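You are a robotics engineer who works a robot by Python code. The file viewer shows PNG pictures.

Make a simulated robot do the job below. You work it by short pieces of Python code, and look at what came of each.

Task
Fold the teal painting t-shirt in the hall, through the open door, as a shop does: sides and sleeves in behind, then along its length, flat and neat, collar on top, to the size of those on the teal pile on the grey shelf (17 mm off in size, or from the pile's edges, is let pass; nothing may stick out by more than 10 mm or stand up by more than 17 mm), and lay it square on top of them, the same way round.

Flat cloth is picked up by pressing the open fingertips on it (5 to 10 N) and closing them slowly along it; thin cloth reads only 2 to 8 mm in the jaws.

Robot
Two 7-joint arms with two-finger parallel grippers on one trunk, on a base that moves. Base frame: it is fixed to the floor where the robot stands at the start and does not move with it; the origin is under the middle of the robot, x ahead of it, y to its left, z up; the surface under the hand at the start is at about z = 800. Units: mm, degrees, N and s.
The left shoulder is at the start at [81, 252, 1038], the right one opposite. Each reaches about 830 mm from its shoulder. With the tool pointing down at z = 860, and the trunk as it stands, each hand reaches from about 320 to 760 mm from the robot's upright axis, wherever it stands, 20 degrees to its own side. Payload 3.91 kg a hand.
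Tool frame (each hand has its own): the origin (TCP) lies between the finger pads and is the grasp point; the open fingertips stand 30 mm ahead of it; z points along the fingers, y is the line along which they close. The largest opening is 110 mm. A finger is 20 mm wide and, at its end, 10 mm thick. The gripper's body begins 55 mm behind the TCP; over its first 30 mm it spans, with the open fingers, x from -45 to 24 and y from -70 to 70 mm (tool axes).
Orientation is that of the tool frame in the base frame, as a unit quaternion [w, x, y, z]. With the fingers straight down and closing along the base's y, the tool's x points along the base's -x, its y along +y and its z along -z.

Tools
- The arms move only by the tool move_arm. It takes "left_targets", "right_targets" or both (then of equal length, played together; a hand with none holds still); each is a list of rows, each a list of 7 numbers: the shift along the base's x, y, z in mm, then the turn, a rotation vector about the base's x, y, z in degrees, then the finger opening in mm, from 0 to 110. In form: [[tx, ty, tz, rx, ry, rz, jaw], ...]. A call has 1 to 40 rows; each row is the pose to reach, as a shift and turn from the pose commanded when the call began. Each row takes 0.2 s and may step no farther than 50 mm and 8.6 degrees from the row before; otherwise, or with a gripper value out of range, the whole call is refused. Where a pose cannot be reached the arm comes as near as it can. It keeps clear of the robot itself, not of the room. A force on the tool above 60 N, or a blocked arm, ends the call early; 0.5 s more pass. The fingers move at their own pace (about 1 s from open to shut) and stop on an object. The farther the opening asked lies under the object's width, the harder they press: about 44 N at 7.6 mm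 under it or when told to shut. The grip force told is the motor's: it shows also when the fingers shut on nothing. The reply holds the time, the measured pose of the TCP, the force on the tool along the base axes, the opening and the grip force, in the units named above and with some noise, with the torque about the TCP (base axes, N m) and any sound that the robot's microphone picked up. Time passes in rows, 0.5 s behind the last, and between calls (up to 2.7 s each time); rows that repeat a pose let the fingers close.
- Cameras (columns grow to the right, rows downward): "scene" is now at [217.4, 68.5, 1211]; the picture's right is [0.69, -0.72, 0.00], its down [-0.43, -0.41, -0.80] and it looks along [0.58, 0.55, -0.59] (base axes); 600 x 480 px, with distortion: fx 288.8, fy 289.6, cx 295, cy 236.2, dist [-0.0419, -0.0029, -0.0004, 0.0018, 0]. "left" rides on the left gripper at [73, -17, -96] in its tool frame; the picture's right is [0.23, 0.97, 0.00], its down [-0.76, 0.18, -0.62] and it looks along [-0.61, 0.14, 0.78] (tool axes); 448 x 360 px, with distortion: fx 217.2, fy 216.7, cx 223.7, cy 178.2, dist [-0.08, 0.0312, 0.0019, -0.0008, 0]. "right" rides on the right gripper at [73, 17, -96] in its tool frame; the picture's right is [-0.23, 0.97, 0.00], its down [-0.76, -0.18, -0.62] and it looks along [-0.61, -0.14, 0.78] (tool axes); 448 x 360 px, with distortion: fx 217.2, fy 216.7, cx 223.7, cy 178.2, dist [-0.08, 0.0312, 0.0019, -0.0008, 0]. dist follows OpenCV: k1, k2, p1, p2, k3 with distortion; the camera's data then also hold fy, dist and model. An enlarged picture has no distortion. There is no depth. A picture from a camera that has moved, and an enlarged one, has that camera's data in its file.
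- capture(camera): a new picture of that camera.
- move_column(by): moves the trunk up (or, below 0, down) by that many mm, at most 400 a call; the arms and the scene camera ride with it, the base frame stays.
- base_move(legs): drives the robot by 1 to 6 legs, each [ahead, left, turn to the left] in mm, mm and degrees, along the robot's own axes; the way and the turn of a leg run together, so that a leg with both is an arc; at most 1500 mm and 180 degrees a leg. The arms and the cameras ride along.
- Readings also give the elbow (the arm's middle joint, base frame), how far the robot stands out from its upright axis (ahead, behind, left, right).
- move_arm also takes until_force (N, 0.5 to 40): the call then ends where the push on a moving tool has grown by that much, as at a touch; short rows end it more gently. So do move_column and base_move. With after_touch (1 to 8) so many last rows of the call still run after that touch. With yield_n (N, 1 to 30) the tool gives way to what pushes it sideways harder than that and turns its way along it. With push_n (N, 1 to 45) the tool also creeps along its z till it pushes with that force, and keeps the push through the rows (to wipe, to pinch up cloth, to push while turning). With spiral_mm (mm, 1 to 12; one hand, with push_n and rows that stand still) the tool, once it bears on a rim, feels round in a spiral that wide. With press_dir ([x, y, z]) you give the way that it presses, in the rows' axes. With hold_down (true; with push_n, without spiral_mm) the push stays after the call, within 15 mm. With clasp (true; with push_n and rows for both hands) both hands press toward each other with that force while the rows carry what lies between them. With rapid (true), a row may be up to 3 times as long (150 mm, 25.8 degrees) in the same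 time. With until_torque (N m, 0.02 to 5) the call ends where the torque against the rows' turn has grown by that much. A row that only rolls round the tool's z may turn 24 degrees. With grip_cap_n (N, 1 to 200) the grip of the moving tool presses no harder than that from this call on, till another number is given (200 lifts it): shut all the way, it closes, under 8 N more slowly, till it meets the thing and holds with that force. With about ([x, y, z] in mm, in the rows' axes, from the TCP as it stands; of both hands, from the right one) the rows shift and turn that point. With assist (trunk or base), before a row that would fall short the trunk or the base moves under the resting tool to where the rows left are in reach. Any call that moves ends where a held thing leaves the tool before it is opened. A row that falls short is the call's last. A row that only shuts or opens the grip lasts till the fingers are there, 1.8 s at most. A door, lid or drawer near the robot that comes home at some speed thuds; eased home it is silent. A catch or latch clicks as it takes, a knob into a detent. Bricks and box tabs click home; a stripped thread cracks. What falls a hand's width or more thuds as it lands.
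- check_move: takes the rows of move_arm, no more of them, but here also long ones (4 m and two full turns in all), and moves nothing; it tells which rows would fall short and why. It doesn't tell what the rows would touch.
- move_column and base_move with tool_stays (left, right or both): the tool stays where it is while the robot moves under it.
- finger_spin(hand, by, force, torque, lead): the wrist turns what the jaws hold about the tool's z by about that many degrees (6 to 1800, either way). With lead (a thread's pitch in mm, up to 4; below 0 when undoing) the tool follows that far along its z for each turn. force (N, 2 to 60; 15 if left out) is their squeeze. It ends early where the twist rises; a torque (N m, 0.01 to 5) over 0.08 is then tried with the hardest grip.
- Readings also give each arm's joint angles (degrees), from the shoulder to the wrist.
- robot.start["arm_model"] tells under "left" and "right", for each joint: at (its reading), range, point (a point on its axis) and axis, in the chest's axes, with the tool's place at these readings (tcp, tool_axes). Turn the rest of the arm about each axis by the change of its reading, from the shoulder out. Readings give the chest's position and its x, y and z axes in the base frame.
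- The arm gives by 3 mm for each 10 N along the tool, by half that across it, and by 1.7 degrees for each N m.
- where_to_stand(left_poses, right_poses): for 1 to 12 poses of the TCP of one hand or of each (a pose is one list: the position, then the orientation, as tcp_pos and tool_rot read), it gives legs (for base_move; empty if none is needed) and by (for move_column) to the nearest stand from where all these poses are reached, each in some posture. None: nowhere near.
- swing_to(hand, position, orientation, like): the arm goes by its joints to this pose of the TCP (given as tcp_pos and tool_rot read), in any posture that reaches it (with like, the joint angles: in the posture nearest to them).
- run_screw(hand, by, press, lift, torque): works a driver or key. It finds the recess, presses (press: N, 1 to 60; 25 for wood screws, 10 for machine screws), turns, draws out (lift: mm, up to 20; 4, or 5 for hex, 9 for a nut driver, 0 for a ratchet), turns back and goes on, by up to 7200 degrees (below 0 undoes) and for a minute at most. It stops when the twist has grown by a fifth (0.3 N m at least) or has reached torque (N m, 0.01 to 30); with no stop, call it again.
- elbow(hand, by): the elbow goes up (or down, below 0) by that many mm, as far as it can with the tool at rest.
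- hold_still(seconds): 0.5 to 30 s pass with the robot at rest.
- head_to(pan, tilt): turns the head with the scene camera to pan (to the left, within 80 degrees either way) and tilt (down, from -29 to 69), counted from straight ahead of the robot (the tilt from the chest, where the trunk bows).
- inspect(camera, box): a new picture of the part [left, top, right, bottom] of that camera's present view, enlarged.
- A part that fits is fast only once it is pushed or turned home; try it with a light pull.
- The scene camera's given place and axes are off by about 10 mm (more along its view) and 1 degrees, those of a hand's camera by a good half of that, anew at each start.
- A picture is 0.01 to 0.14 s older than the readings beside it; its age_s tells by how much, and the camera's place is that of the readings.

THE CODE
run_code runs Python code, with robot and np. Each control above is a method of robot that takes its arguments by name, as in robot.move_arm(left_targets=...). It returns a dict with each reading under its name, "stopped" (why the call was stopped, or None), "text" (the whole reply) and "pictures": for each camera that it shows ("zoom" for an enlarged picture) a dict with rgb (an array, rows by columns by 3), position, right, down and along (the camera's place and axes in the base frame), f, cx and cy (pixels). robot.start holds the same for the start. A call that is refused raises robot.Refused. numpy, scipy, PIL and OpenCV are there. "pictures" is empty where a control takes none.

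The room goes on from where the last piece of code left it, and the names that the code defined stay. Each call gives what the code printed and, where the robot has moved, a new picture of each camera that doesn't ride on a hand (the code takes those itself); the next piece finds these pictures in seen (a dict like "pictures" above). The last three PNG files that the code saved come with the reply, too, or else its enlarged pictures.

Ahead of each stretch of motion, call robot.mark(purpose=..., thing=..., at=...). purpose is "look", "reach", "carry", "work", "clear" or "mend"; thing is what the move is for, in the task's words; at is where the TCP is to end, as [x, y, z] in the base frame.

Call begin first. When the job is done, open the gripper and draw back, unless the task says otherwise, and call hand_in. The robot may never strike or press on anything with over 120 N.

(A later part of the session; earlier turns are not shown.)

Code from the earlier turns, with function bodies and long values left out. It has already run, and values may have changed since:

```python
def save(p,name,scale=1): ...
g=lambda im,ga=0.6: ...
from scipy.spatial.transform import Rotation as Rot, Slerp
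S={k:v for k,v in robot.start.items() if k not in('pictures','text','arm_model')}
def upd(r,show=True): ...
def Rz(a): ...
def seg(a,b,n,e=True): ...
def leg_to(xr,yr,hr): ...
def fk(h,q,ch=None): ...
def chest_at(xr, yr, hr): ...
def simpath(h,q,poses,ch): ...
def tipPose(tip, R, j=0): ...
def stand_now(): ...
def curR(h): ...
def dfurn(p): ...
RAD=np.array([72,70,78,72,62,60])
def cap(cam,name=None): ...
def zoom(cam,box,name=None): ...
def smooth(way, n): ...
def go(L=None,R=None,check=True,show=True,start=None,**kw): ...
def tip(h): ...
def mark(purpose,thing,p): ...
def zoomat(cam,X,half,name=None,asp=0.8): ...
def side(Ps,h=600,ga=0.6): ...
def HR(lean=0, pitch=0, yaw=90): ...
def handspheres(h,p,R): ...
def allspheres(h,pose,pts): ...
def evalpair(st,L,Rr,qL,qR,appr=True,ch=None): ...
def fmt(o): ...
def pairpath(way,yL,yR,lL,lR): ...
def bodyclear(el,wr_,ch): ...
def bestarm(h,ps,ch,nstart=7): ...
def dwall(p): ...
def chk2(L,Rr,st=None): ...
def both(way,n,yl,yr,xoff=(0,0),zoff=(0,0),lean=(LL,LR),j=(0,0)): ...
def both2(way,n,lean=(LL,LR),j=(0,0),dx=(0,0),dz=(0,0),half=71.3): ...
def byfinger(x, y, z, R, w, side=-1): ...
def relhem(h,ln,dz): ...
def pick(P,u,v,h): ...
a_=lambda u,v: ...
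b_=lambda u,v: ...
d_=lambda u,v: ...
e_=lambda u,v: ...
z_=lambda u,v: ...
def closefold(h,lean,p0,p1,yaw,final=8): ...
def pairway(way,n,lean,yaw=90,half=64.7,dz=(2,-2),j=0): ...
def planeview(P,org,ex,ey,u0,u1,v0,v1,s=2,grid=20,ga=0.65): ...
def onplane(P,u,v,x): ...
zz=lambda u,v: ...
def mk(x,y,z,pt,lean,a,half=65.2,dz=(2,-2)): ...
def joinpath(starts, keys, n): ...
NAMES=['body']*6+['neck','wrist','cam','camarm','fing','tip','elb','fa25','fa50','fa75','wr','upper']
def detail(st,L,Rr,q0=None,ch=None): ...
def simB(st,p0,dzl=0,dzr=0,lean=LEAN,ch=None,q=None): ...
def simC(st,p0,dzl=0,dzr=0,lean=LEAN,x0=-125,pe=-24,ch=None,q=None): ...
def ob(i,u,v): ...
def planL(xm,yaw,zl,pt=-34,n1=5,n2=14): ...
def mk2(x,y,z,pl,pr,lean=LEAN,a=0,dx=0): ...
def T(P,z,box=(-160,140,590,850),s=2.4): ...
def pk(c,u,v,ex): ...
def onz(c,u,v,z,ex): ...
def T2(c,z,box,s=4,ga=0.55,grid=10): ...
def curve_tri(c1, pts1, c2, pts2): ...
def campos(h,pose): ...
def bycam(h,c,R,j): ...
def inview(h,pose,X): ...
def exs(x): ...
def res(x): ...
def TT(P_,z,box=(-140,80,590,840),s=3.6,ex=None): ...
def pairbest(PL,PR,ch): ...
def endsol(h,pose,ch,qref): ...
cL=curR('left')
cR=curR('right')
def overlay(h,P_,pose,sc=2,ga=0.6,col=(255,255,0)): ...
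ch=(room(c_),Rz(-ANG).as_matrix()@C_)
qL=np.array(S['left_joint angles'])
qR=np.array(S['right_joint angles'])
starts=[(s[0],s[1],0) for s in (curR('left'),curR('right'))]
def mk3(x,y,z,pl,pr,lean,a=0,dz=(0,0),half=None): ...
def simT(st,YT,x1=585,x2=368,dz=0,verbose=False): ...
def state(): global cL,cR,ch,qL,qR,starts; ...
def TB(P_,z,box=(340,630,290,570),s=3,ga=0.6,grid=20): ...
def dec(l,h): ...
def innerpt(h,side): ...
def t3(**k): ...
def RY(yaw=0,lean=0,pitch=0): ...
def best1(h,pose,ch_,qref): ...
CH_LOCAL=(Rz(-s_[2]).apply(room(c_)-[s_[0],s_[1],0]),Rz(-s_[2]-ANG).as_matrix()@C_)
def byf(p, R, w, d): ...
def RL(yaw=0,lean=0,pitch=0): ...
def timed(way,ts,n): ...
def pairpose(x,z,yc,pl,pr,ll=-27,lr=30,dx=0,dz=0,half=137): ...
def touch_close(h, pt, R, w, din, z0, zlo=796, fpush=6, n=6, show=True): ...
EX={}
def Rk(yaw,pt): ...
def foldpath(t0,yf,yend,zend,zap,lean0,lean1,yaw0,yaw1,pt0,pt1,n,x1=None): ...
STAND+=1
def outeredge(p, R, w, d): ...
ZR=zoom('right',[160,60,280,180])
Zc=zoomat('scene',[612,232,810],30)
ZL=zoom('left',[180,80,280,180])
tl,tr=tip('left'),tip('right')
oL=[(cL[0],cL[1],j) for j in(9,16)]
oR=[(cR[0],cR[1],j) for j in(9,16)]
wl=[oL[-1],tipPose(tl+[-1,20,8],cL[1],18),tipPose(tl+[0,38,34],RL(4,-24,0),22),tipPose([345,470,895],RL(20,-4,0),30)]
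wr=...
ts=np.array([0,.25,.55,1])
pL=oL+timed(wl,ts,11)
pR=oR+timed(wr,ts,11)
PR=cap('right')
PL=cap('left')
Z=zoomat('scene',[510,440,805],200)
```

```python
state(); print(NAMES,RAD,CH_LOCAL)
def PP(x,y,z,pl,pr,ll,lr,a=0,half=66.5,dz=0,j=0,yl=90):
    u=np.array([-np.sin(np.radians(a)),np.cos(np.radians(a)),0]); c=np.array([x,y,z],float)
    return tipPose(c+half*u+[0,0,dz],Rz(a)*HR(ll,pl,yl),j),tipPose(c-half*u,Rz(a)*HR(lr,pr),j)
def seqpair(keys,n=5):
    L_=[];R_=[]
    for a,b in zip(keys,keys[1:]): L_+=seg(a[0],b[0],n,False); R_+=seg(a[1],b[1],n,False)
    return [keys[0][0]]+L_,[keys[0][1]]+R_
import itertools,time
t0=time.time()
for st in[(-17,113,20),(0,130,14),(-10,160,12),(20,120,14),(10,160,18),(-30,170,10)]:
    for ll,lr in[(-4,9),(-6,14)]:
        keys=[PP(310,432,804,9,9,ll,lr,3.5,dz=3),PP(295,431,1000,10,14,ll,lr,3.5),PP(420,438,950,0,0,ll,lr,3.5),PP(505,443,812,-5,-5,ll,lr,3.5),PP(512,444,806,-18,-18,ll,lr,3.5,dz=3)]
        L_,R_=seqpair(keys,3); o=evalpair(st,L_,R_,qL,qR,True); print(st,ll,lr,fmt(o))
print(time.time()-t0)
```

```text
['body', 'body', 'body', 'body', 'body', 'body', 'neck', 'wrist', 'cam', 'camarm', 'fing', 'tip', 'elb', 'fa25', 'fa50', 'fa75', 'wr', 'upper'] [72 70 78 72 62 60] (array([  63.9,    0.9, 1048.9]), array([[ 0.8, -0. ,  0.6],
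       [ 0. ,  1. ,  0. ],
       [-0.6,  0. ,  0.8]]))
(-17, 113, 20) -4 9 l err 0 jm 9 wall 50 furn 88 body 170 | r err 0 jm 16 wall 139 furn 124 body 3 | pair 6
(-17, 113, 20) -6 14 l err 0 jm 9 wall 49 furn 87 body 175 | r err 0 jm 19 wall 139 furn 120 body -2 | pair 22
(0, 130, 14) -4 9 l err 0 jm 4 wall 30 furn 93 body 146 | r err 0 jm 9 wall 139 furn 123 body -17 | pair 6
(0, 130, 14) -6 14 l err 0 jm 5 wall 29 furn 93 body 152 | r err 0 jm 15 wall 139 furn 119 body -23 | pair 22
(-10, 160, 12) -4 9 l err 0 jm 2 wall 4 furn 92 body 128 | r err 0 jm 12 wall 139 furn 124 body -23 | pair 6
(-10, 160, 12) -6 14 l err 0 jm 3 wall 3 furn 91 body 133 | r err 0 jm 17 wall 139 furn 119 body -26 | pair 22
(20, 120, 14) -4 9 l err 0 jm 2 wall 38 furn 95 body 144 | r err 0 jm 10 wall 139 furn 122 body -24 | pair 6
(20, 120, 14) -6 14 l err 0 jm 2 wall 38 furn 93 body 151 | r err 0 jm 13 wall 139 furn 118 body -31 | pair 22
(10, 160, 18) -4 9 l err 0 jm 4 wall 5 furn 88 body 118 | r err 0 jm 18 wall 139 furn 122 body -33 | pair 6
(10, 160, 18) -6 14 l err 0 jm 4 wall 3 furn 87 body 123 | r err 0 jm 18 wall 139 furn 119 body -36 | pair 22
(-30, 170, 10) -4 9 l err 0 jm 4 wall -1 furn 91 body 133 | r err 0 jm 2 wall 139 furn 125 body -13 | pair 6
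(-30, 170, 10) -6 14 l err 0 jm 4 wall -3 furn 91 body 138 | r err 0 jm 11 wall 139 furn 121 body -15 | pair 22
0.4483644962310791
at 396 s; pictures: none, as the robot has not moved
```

```python
res=[]
for st in itertools.product((-40,-20,0,20),(90,115,140),(12,18,24)):
    if np.hypot(st[0]-381,st[1]-96)<346: continue
    for xa in(310,330,350):
        ll,lr=-6,13
        xe=xa+217
        keys=[PP(310,432,804,9,9,ll,lr,3.5,dz=3),PP(xa,432,1000,10,16,ll,lr,3.5),PP(xa+125,438,950,0,0,ll,lr,3.5),PP(xe-7,444,812,-5,-5,ll,lr,3.5),PP(xe,445,806,-18,-18,ll,lr,3.5,dz=3)]
        L_,R_=seqpair(keys,3); o=evalpair(st,L_,R_,qL,qR,True)
        sc=min(o['left']['jm']*5,o['right']['jm']*5,o['left']['wall'],o['right']['body']+5,60)-10*max(o['left']['err'],o['right']['err'])
        res.append((sc,st,xa,fmt(o)))
for r_ in sorted(res,key=lambda t:-t[0])[:14]: print(round(r_[0]),r_[1:])
```

```text
8 ((0, 115, 18), 330, 'l err 0 jm 9 wall 44 furn 90 body 168 | r err 0 jm 11 wall 104 furn 122 body 5 | pair 19')
8 ((20, 115, 18), 350, 'l err 0 jm 6 wall 43 furn 91 body 157 | r err 0 jm 11 wall 84 furn 122 body 5 | pair 19')
7 ((-20, 115, 18), 310, 'l err 0 jm 9 wall 47 furn 88 body 179 | r err 0 jm 11 wall 124 furn 122 body 5 | pair 19')
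4 ((20, 90, 18), 330, 'l err 0 jm 9 wall 67 furn 91 body 178 | r err 0 jm 6 wall 104 furn 122 body 2 | pair 19')
4 ((0, 90, 18), 310, 'l err 0 jm 9 wall 68 furn 90 body 188 | r err 0 jm 6 wall 124 furn 122 body 2 | pair 19')
1 ((20, 140, 18), 350, 'l err 0 jm 4 wall 20 furn 90 body 136 | r err 0 jm 19 wall 84 furn 121 body -3 | pair 19')
1 ((0, 140, 18), 330, 'l err 0 jm 8 wall 22 furn 88 body 149 | r err 0 jm 19 wall 104 furn 121 body -3 | pair 19')
1 ((0, 140, 18), 350, 'l err 2 jm 8 wall 22 furn 88 body 149 | r err 0 jm 15 wall 84 furn 122 body 12 | pair 19')
1 ((-20, 140, 18), 330, 'l err 2 jm 9 wall 25 furn 87 body 152 | r err 0 jm 15 wall 104 furn 122 body 12 | pair 19')
1 ((-40, 140, 18), 310, 'l err 2 jm 9 wall 29 furn 85 body 152 | r err 0 jm 15 wall 124 furn 122 body 12 | pair 19')
0 ((-20, 140, 18), 310, 'l err 0 jm 10 wall 25 furn 87 body 161 | r err 0 jm 19 wall 124 furn 121 body -3 | pair 19')
-2 ((20, 115, 24), 330, 'l err 0 jm 9 wall 47 furn 86 body 157 | r err 0 jm 18 wall 104 furn 120 body -4 | pair 19')
-2 ((0, 115, 24), 310, 'l err 0 jm 9 wall 49 furn 85 body 157 | r err 0 jm 18 wall 124 furn 120 body -4 | pair 19')
-6 ((20, 90, 24), 310, 'l err 0 jm 9 wall 70 furn 87 body 176 | r err 0 jm 18 wall 124 furn 119 body -8 | pair 19')
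at 396 s; pictures: none, as the robot has not moved
```

```python
for st,xa in[((0,115,18),330),((-20,115,18),310),((20,115,18),350)]:
    ll,lr=-6,13; xe=xa+217
    keys=[PP(310,432,804,9,9,ll,lr,3.5,dz=3),PP(xa,432,1000,10,16,ll,lr,3.5),PP(xa+125,438,950,0,0,ll,lr,3.5),PP(xe-7,444,812,-5,-5,ll,lr,3.5),PP(xe,445,806,-18,-18,ll,lr,3.5,dz=3)]
    L_,R_=seqpair(keys,3); ch_=chest_at(*st)
    p,R,_,_=fk('right',qR,ch_); q=simpath('right',qR,seg((p,Rot.from_matrix(R),0),R_[0],6),ch_)[-1][0]
    o=simpath('right',q,R_,ch_); print(st,[round(float(bodyclear(k[3][3][None],k[3][5],ch_)[0])) for k in o])
    print('  ',chk2(L_,R_,st)[:400])
```

```text
(0, 115, 18) [79, 56, 24, 5, 53, 99, 137, 155, 153, 150, 147, 142, 135]
   every row is in reach
(-20, 115, 18) [98, 64, 29, 5, 53, 99, 137, 155, 153, 150, 147, 142, 135]
   every row is in reach
(20, 115, 18) [61, 48, 20, 5, 53, 99, 137, 155, 153, 150, 147, 142, 135]
   every row is in reach
at 396 s; pictures: scene
```

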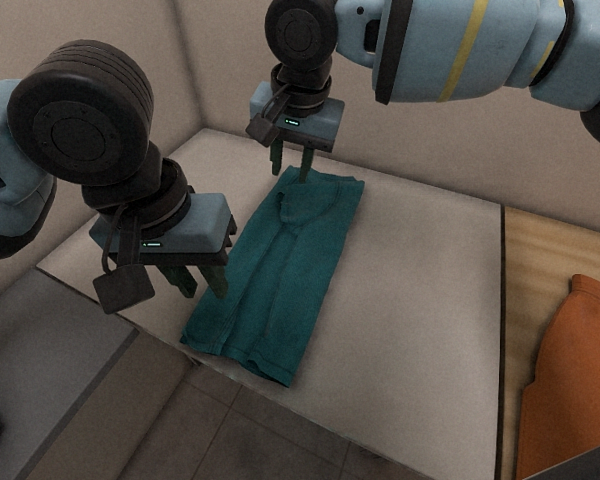

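```python
mark('reach','hem of the t-shirt',[312,432,835])
r=upd(robot.base_move(legs=[leg_to(0,115,18)]),False); STAND+=1
r=upd(robot.head_to(pan=22,tilt=50),False)
state(); print(stand_now(),tip('left'),tip('right'),qL,qR)
hv=PP(312,432,850,9,8,-6,13,3.8,dz=0,j=34)
pL=smooth([cL,tipPose([350,410,895],RL(45,-5,0),32),hv[0]],18)
pR=smooth([cR,tipPose([470,250,900],RL(45,10,3),32),hv[1]],18)
print(fmt(evalpair(None,pL,pR,qL,qR,False,ch))); print(chk2(pL,pR))
```

```text
(np.float64(0.05412846718301623), np.float64(114.429441448034), 17.9) [395.5 283.3 894.9] [605.5 203.6 905.5] [126.8  23.2 -80.7 111.   98.1 -94.8  69.9] [137.9  25.3 -97.2  86.4  95.1 -81.5  89.1]
l err 0 jm 11 wall 46 furn 108 body 138 | r err 0 jm 19 wall 155 furn 185 body 77 | pair 21
every row is in reach
at 399 s; pictures: scene
```

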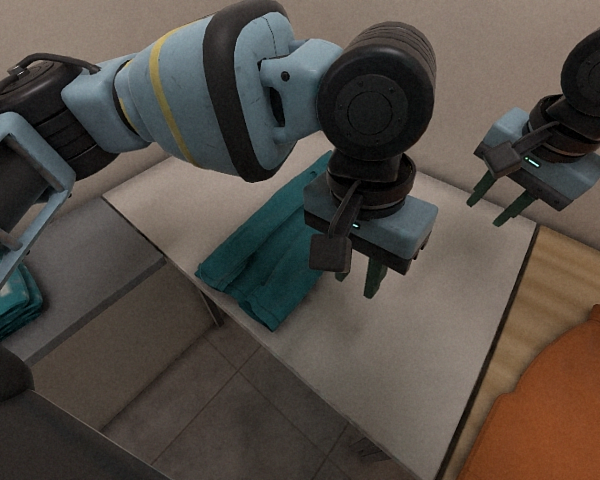

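```python
r=go(L=pL,R=pR,show=False)
PR=cap('right'); PL=cap('left'); Z=zoomat('scene',[510,440,805],200)
save(np.hstack([TB(PL,803,box=(260,420,330,550),s=3,grid=10),TB(PR,803,box=(260,420,330,550),s=3,grid=10),TB(Z,803,box=(260,420,330,550),s=3,grid=10)]),'a.png'); save(side([PL,PR],h=640),'b.png')
```

```text
left err 0.3 wall 46 furn 108 jm 11 q [121.  71. -82. 133.  91. -84. 137.] elbow [  31.  711. 1040.]
  right err 0.2 wall 158 furn 185 jm 19 q [134.  -4. -95. 105.  85. -75.  34.] elbow [ 445.   50. 1100.]
at 403 s; pictures: scene, a.png, b.png
```

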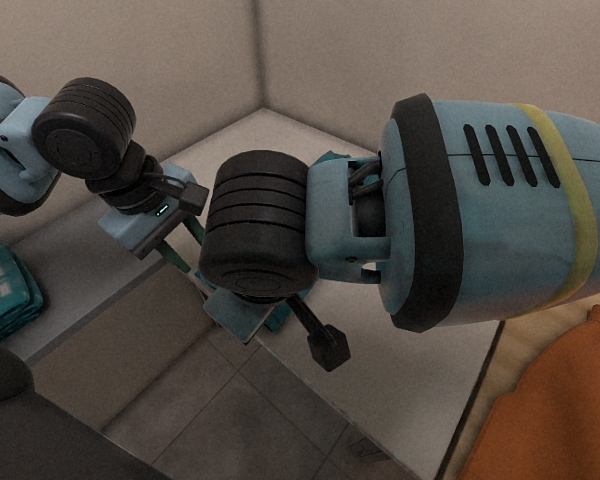

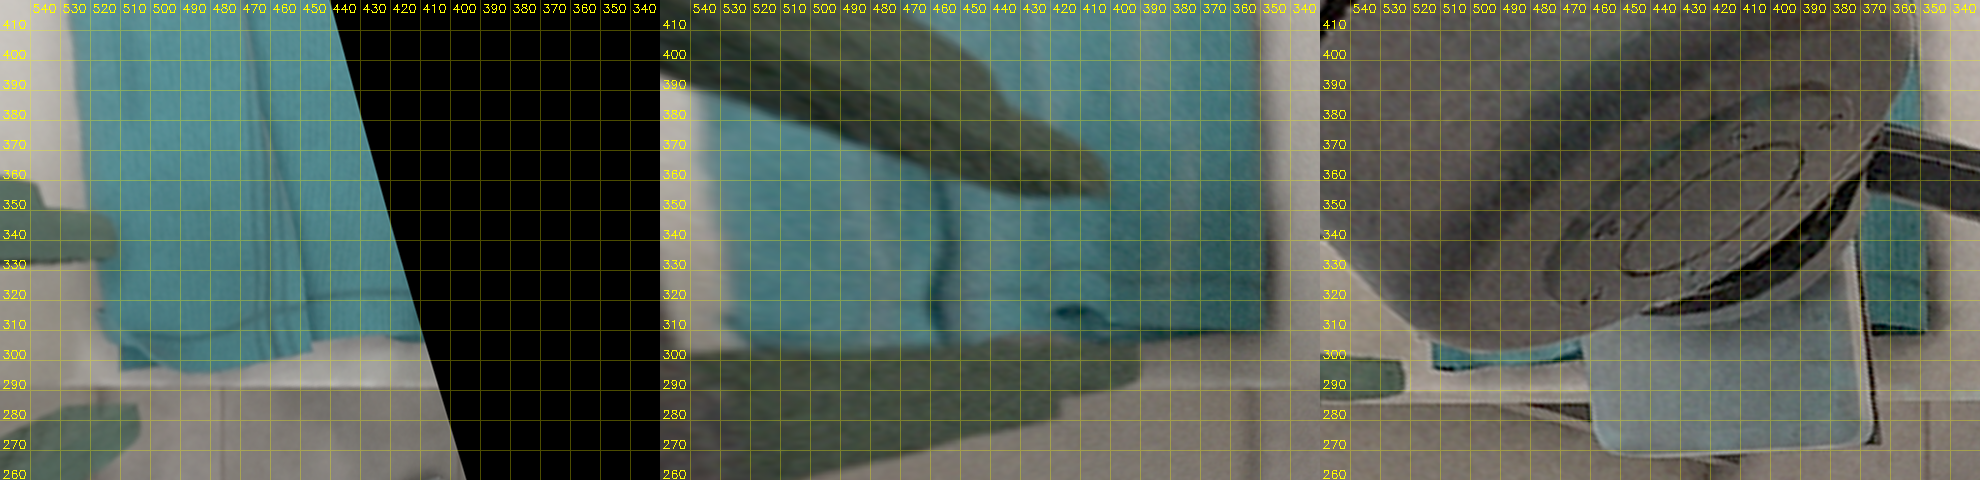

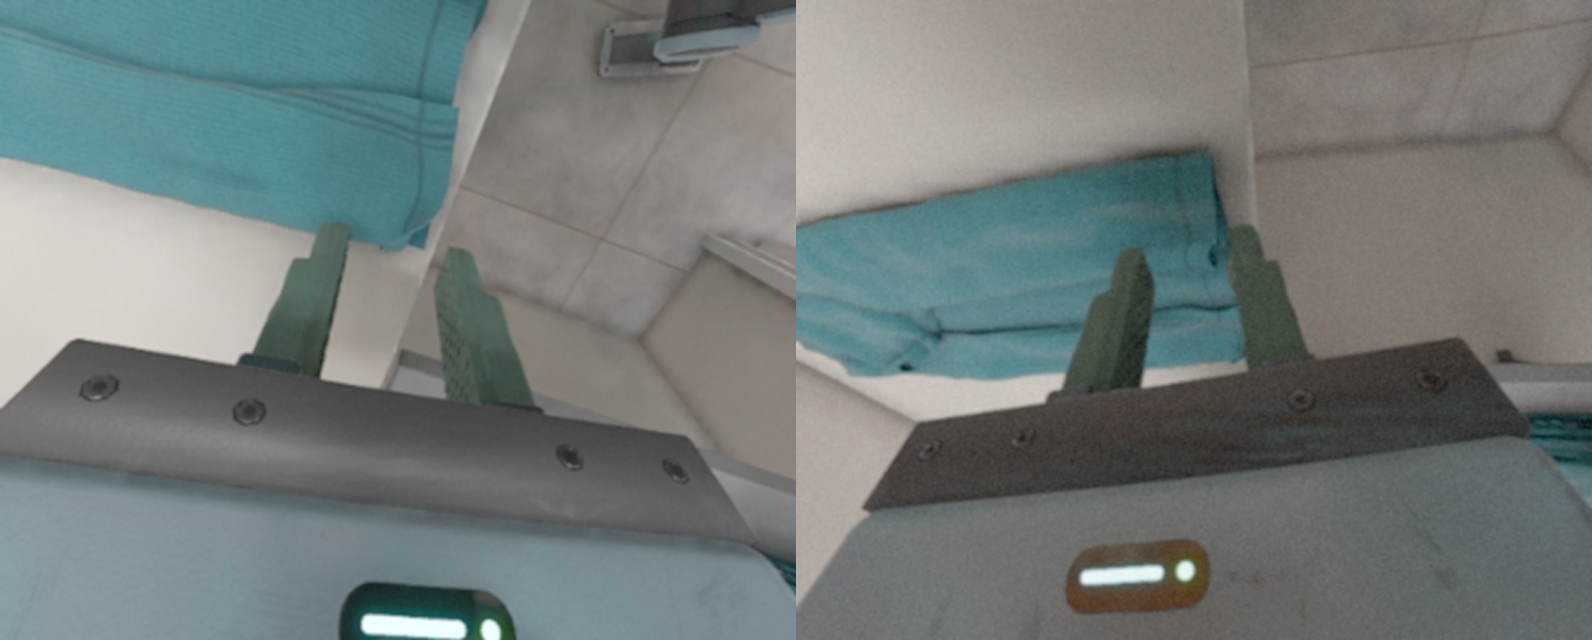

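```python
def pinch2(iL,iR,RLh,RRh,w,din,zL,zR,dz=12,n=6,fp=6):
    state()
    a=byf([*iL,zL+dz],RLh,w,din); b=byf([*iR,zR+dz],RRh,w,din)
    go(L=seg(cL,a,5),R=seg(cR,b,5),show=False)
    ds=np.linspace(dz,-5,7)[1:]
    r=go(L=[byf([*iL,zL+d],RLh,w,din) for d in ds],R=[byf([*iR,zR+d],RRh,w,din) for d in ds],check=False,show=False,until_force=5)
    ip={}
    for h in('left','right'):
        p,Rc,wc=curR(h); ax=Rc.apply([0,1,0]); ax=ax*np.sign(np.dot(ax[:2],din[:2])); ip[h]=tip(h)+ax*wc/2
        print(h,np.round(ip[h],1),S[h+'_wrist_force'])
    print(r['stopped']); return ip
def close2(ip,RLh,RRh,w,din,n=6,fp=6,wend=4):
    js=[w,w]+list(np.linspace(w,0,n+1)[1:])+[0]
    mkr=lambda p,R_:[(*byf(p,R_,max(j,wend),din)[:2],j) for j in js]
    return go(L=mkr(ip['left'],RLh),R=mkr(ip['right'],RRh),check=False,push_n=fp)
aH=4.0; RLh=Rz(aH)*HR(-5,8); RRh=Rz(aH)*HR(12,8); din=np.array([1.,0,0])
ip=pinch2((319.,498.),(329.,368.),RLh,RRh,31,din,807.5,805)
r=close2(ip,RLh,RRh,31,din)
ZL=zoom('left',[170,60,290,170]); ZR=zoom('right',[160,60,280,170]); save(side([ZL,ZR],h=640),'a.png')
```

```text
left err 0.1 wall 47 furn 96 jm 10 q [117.  71. -84. 134.  85. -82. 139.] elbow [  33.  710. 1028.]
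  right err 0.1 wall 268 furn 151 jm 17 q [131.  -6. -98. 104.  82. -74.  35.] elbow [ 444.   59. 1081.]
left [319.8 497.5 807.4] [-0.3, -0.1, 0.9]
right [329.2 368.1 805.8] [-0.8, -1.1, 0.3]
stopped in row 6 (right hand): the force on the tool changed by as much as was asked; the commanded pose now lies on the row's line, as far along as the tool got
t 409.1 stopped: None
  left [255.0, 532.1, 834.7] [-0.028, 0.764, -0.64, 0.078] F [-1.9, -0.8, 7.4] w 3.1 g 18.9 elb [-35.2, 709.1, 1020.3] q [114.1, 68.4, -83.5, 131.1, 83.2, -81.6, 138.1]
  right [280.3, 397.0, 832.6] [-0.122, 0.768, -0.627, -0.036] F [-0.2, -1.2, 6.4] w 3.8 g 19.7 elb [438.1, 104.8, 1070.0] q [129.3, -4.8, -99.0, 102.4, 80.1, -73.4, 32.8]
  base [-13.0, 113.7, 24.4] out [470.0, 320.0, 620.0, 310.0] chest [43.4, 138.4, 1052.5] head [21.9, 50.0]
  >> left joints allow a turn about the tool's z of: [310.0, -30.0]
  >> right joints allow a turn about the tool's z of: [160.0, -200.0]
at 409 s; pictures: scene, a.png
```

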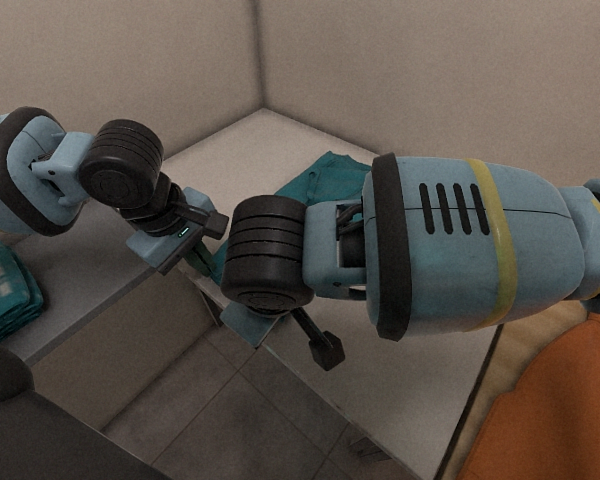

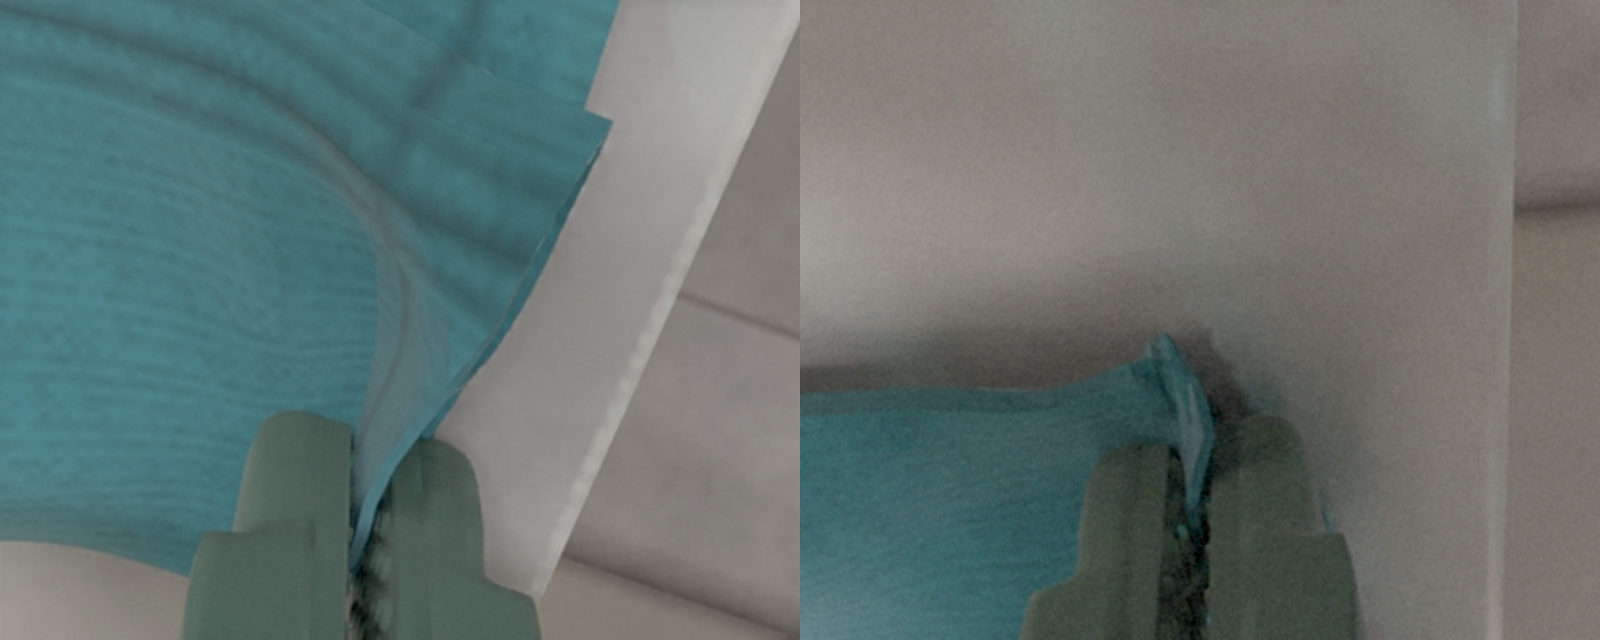

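```python
state(); tl,tr=tip('left'),tip('right'); mid=(tl+tr)/2; hs=np.linalg.norm((tl-tr)[:2])/2; print(tl,tr,hs)
k1=PP(mid[0]-2,mid[1],870,6,6,-5,12,4,hs,2); k2=PP(322,mid[1],945,2,2,-5,12,3.8,hs,2); k3=PP(335,mid[1]+1,1012,0,0,-5,12,3.5,hs,2)
ts=np.array([0,.33,.68,1])
pL=timed([starts[0],k1[0],k2[0],k3[0]],ts,16); pR=timed([starts[1],k1[1],k2[1],k3[1]],ts,16)
print(fmt(evalpair(None,pL,pR,qL,qR,False,ch)))
mark('work','hem of the t-shirt, folded up to the shoulders',[560,445,850])
r=go(L=pL,R=pR)
PR=cap('right'); PL=cap('left'); Z=zoomat('scene',[470,440,850],200)
save(side([PL,PR],h=640),'b.png'); save(g(Z['rgb']),'a.png',1.6)
```

```text
[318.  497.6 805.1] [327.1 369.3 803.6] 64.29379662410152
l err 0 jm 5 wall 50 furn 91 body 176 | r err 0 jm 18 wall 267 furn 147 body 55 | pair 12
  left err 0.3 wall 50 furn 91 jm 5 q [ 137.   56.  -72.  112.  113. -110.  138.] elbow [ 109.  687. 1100.]
  right err 0.2 wall 267 furn 147 jm 18 q [143.  -3. -78.  88. 106. -90.  19.] elbow [ 433.   38. 1158.]
t 412.7 stopped: None
  left [272.0, 535.8, 1041.4] [0.029, 0.766, -0.641, 0.032] F [-0.3, -0.3, -0.2] w 3.1 g 18.7 elb [26.2, 695.0, 1107.0] q [140.2, 56.4, -76.0, 112.0, 113.9, -108.3, 137.5]
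  right [296.0, 400.3, 1039.1] [-0.066, 0.762, -0.639, -0.078] F [-0.6, -1.0, 0.1] w 3.5 g 19.4 elb [426.2, 87.9, 1157.0] q [143.1, -2.9, -78.0, 88.2, 105.6, -89.9, 19.3]
  base [-12.9, 113.7, 24.4] out [500.0, 320.0, 590.0, 310.0] chest [43.9, 139.3, 1051.6] head [21.9, 50.0]
  >> left joints allow a turn about the tool's z of: [310.0, -40.0]
  >> right joints allow a turn about the tool's z of: [160.0, -190.0]
at 413 s; pictures: scene, b.png, a.png
```

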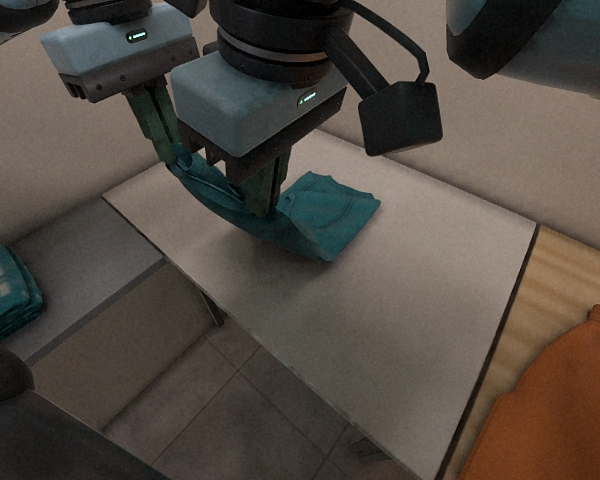

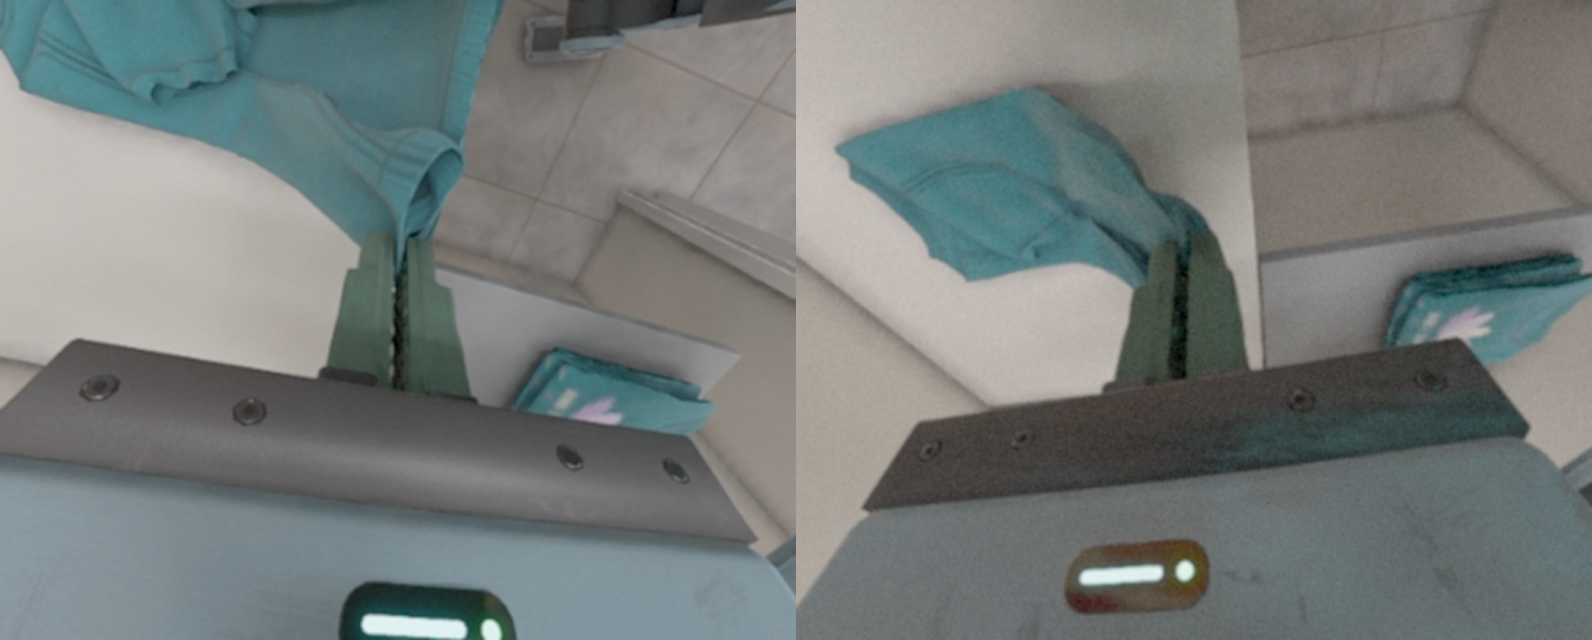

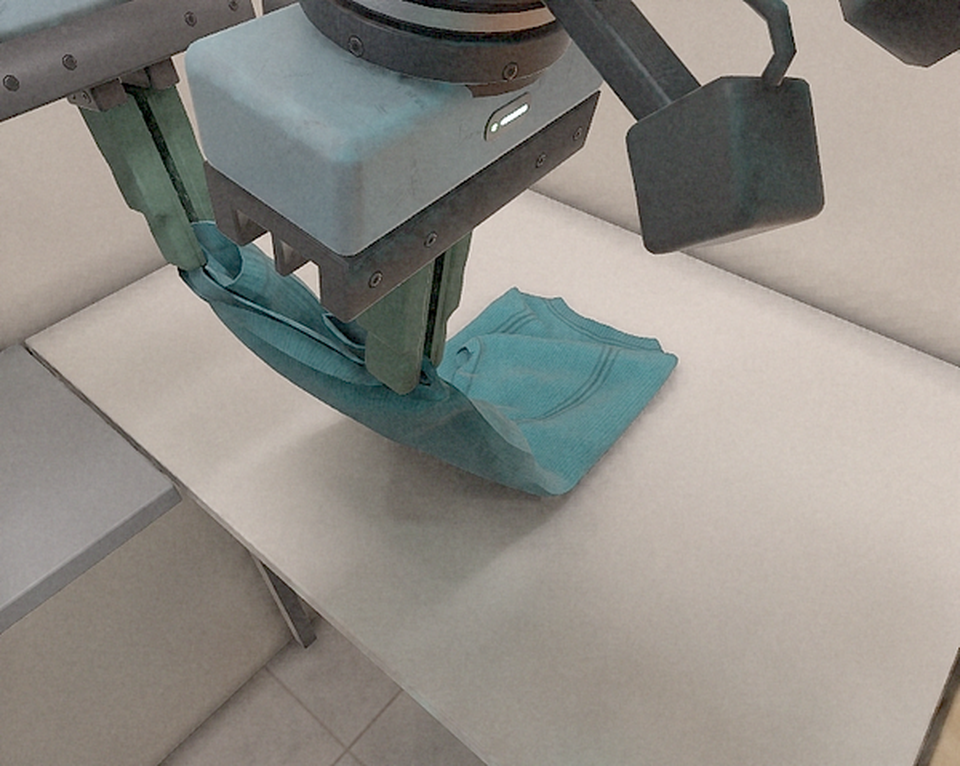

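```python
ZL=zoom('left',[0,0,280,170]); ZR=zoom('right',[10,35,250,180]); Zs=zoomat('scene',[480,440,830],95)
save(g(ZL['rgb']),'a.png',2.6); save(g(ZR['rgb']),'b.png',2.6); save(g(Zs['rgb']),'c.png',1.9)
print(ZL['rgb'].shape,ZR['rgb'].shape,Zs['rgb'].shape)
```

```text
(358, 448, 3) (358, 448, 3) (479, 600, 3)
at 413 s; pictures: a.png, b.png, c.png
```

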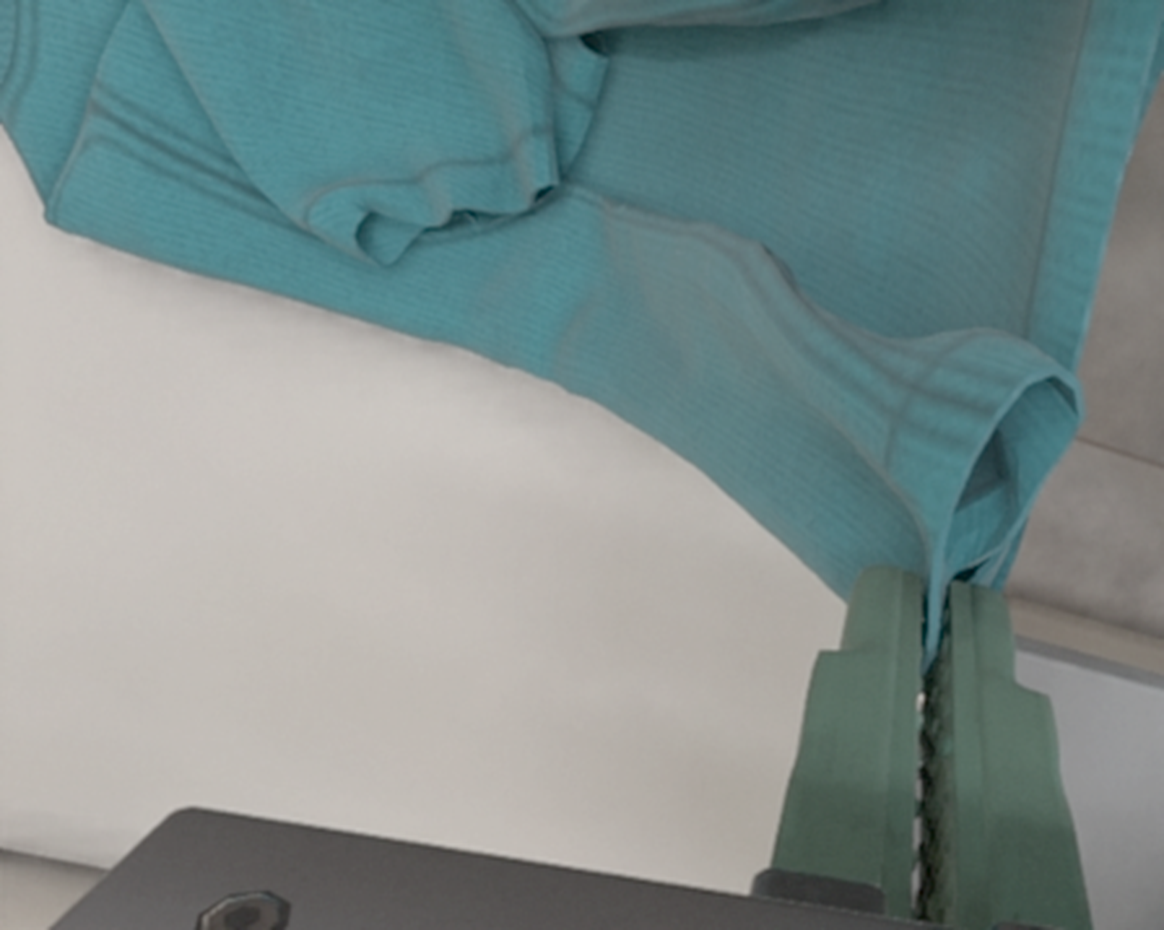

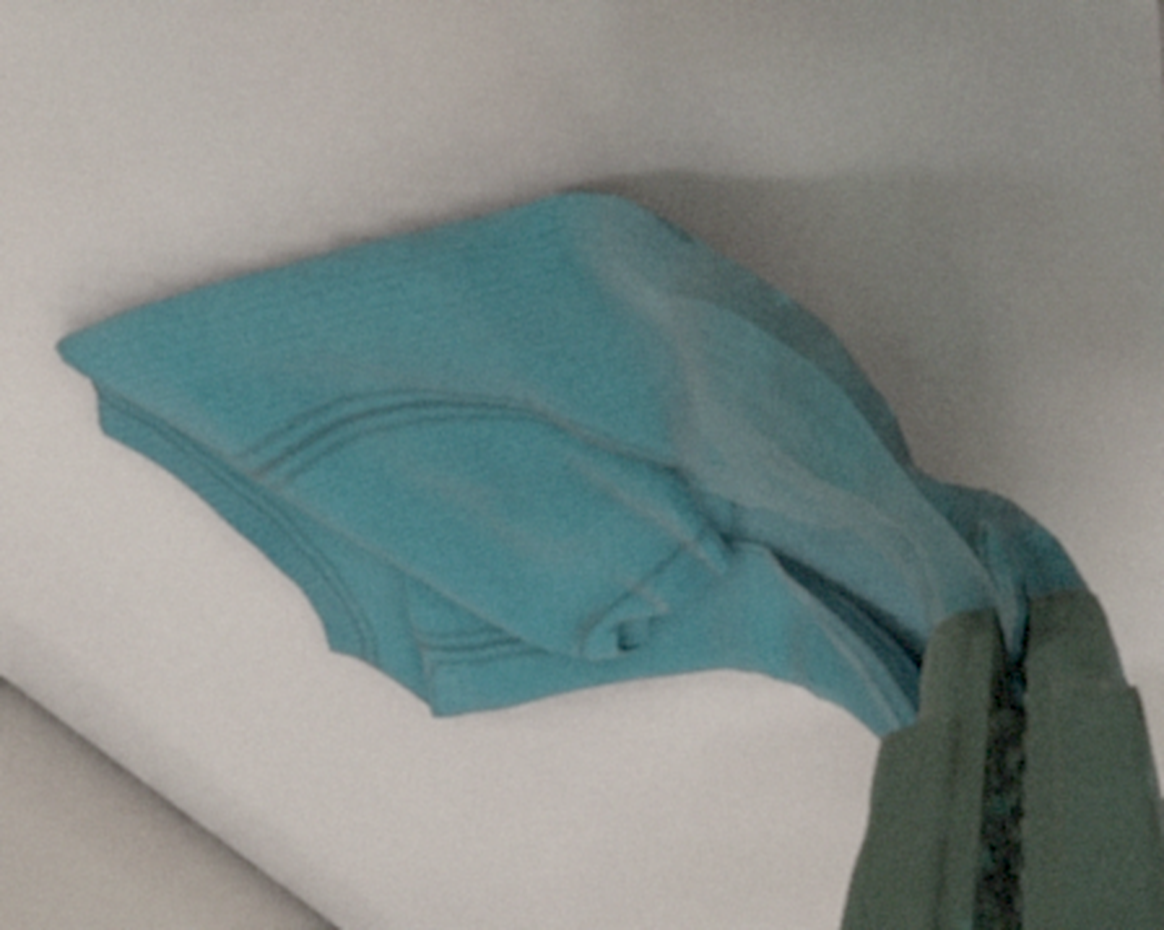

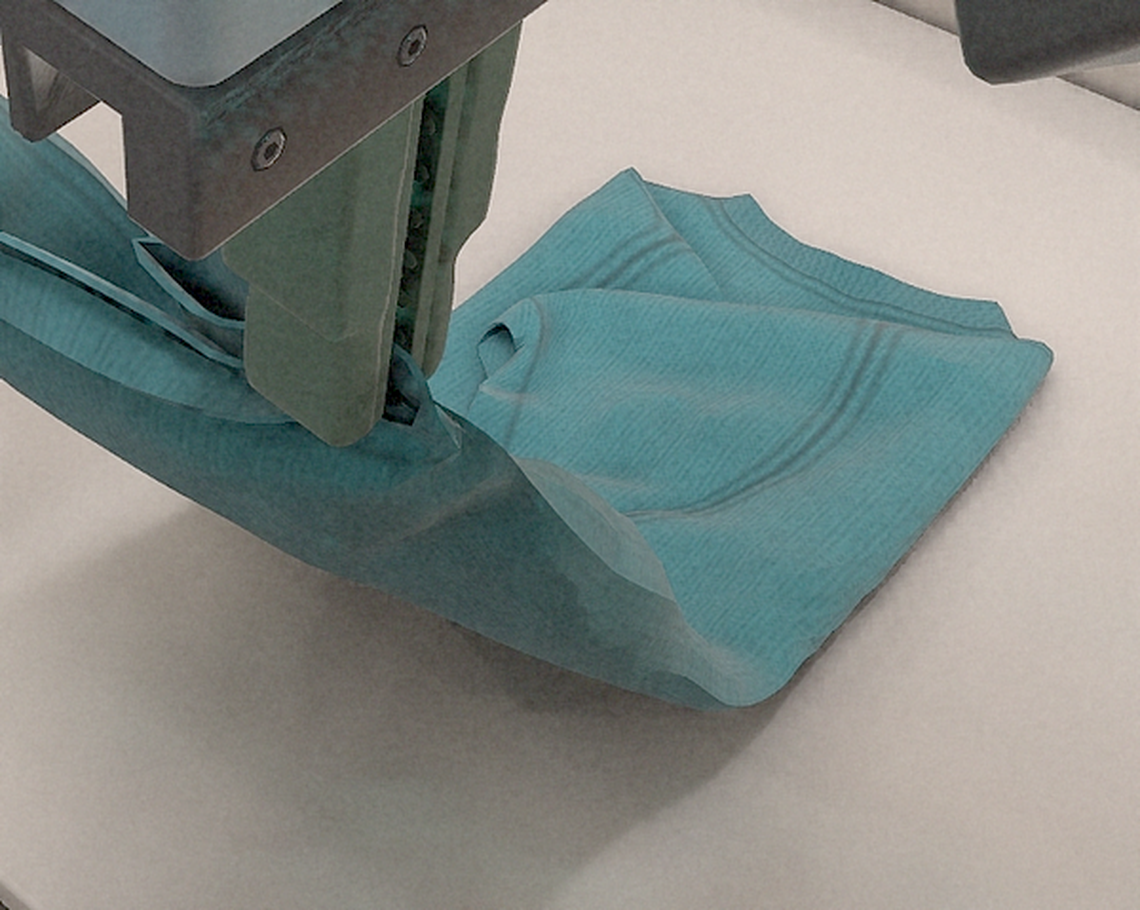

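```python
print(EX)
state(); print(tip('left'),tip('right'))
Ps=cap('scene'); Pl=cap('left'); Pr=cap('right')
save(side([Ps,Pl,Pr],500),'a.png')
```

```text
{}
[ 331.   499.  1011.5] [ 339.1  370.3 1009.7]
at 413 s; pictures: a.png
```

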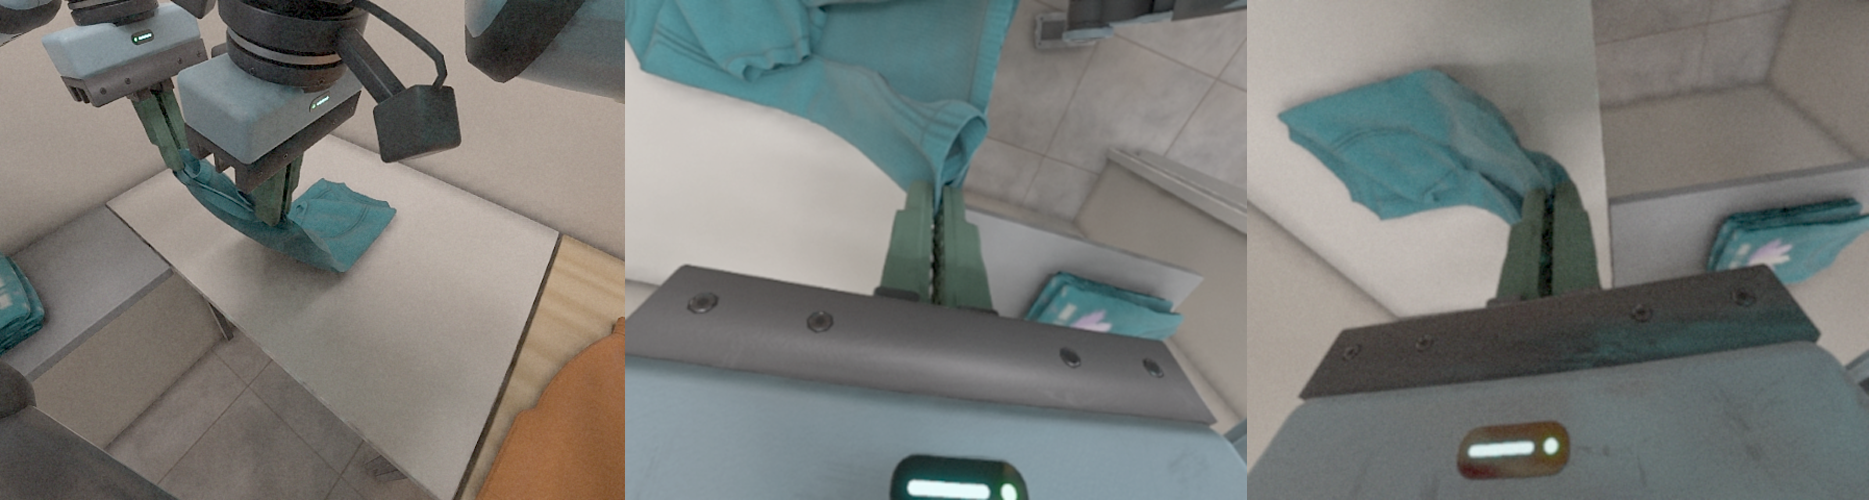

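```python
PZ={'s':(Zs,910),'l':(ZL,930),'r':(ZR,930)}
print('far sh',t3(s=(633,168),l=(47,217),r=(435,716)))
print('near sh',t3(s=(1052,352),r=(57,347)))
print('far collar',t3(s=(750,194),r=(332,651)))
print('near collar',t3(s=(997,302),r=(102,430)))
for nm,c,u,v in [('far sh','s',633,168),('far sh','l',47,217),('far sh','r',435,716),('near sh','s',1052,352),('near sh','r',57,347),('far c','s',750,194),('far c','r',332,651),('near c','s',997,302),('near c','r',102,430)]:
    print(nm,c,np.round(onz(c,u,v,800,EX),1))
Z1=zoomat('scene',[520,440,800],75)
Z2=zoomat('right',[520,440,800],110)
a=TB(Z1,801,box=(380,660,320,570),s=3); b=TB(Z2,801,box=(380,660,320,570),s=3)
save(np.hstack([a,b]),'a.png')
```

```text
far sh (array([619.6, 530.9, 807. ]), array([3.4, 1.5, 4.4]))
near sh (array([591.7, 352.2, 845.6]), array([2.5, 2.5]))
far collar (array([572.9, 447.3, 867. ]), array([0.1, 0.1]))
near collar (array([588.1, 370.5, 857.4]), array([1.9, 1.9]))
far sh s [631.4 536.4 800. ]
far sh l [627.  533.6 800. ]
far sh r [620.1 535.3 800. ]
near sh s [642.7 367.  800. ]
near sh r [633.6 368.3 800. ]
far c s [646.7 493.8 800. ]
far c r [637.  493.7 800. ]
near c s [652.8 394.  800. ]
near c r [643.6 394.4 800. ]
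at 413 s; pictures: a.png
```

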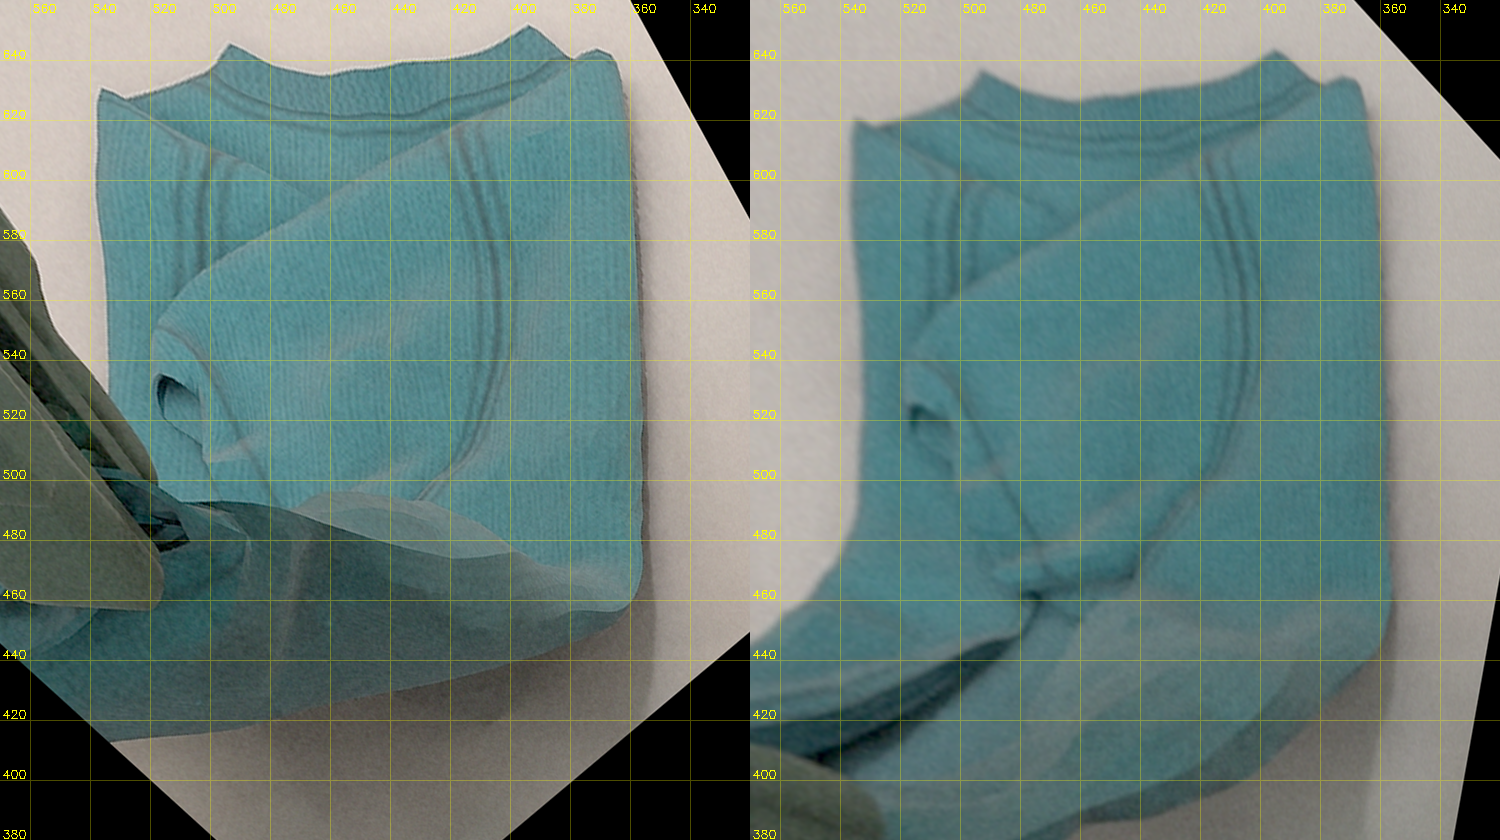

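```python
state()
hs=64.3
def K(x,y,z,p,ll=-5.5,lr=13,a=3.5): return PP(x,y,z,p,p,ll,lr,a,hs,2)
k0=(starts[0],starts[1])
k1=K(257,430,1005,4)
L1=seg(k0[0],k1[0],7); R1=seg(k0[1],k1[1],7)
o=evalpair(None,L1,R1,qL,qR,False,ch); print(fmt(o)); print(chk2(L1,R1))
keys=[k1,K(345,435,985,0),K(425,440,955,-6),K(485,443.5,905,-12),K(512,445,858,-16)]
L2=smooth([k[0] for k in keys],16); R2=smooth([k[1] for k in keys],16)
o=evalpair(None,L1+L2,R1+R2,qL,qR,False,ch); print(fmt(o)); print(chk2(L1+L2,R1+R2))
ke=K(530,446,826,-18)
L3=seg(keys[-1][0],ke[0],4);R3=seg(keys[-1][1],ke[1],4)
o=evalpair(None,L1+L2+L3,R1+R2+R3,qL,qR,False,ch); print(fmt(o)); print(chk2(L1+L2+L3,R1+R2+R3))
```

```text
l err 0 jm 7 wall 51 furn 164 body 195 | r err 0 jm 16 wall 282 furn 225 body -9 | pair 12
every row is in reach
l err 0 jm 7 wall 51 furn 164 body 195 | r err 0 jm 16 wall 146 furn 155 body -9 | pair 12
every row is in reach
l err 0 jm 7 wall 51 furn 144 body 192 | r err 0 jm 14 wall 121 furn 135 body -9 | pair 12
every row is in reach
at 413 s; pictures: scene
```

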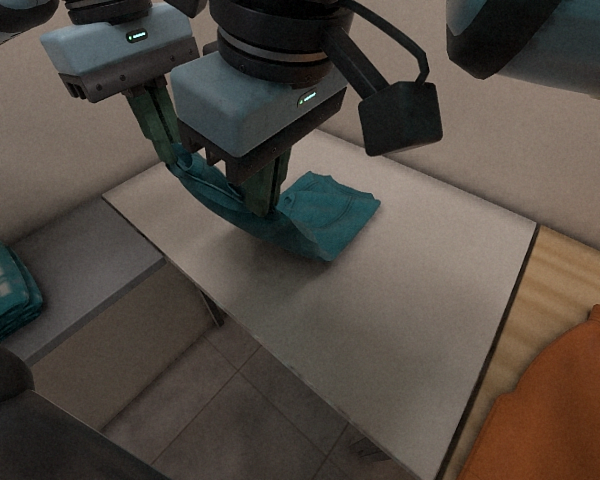

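```python
mark('work','teal t-shirt: fold along its length',k1[1][0])
r=go(L=L1,R=R1)
print(tip('left'),tip('right'))
Z1=zoomat('scene',[450,440,800],90)
Z2=zoomat('right',[450,440,800],120)
Z3=cap('left')
bx=(320,620,320,570)
save(np.hstack([TB(Z,801,box=bx,s=2.6) for Z in(Z1,Z2,Z3)]),'a.png')
save(side([cap('scene'),Z3,cap('right')],500),'b.png')
```

```text
left err 0.2 wall 51 furn 164 jm 7 q [ 142.   69.  -72.  129.  119. -105.  142.] elbow [  32.  706. 1096.]
  right err 0.2 wall 282 furn 225 jm 16 q [147.  -7. -77.  99. 104. -87.  34.] elbow [ 414.   58. 1177.]
t 414.7 stopped: None
  left [193.5, 521.8, 1036.6] [0.005, 0.764, -0.642, 0.057] F [-0.4, -0.3, 0.5] w 3.1 g 18.4 elb [-46.1, 704.8, 1095.0] q [140.9, 68.8, -71.0, 128.7, 119.1, -105.8, 142.2]
  right [217.2, 385.9, 1033.3] [-0.098, 0.762, -0.637, -0.065] F [-0.6, -1.0, 0.2] w 3.5 g 18.5 elb [405.2, 104.0, 1176.9] q [146.8, -7.1, -77.2, 98.6, 104.1, -86.8, 33.7]
  base [-12.9, 113.6, 24.4] out [450.0, 320.0, 620.0, 310.0] chest [43.7, 138.9, 1052.1] head [21.9, 50.0]
  >> left joints allow a turn about the tool's z of: [320.0, -30.0]
  >> right joints allow a turn about the tool's z of: [60.0, -200.0]
[ 253.5  493.9 1006.8] [ 261.   365.7 1004.1]
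at 415 s; pictures: scene, a.png, b.png
```

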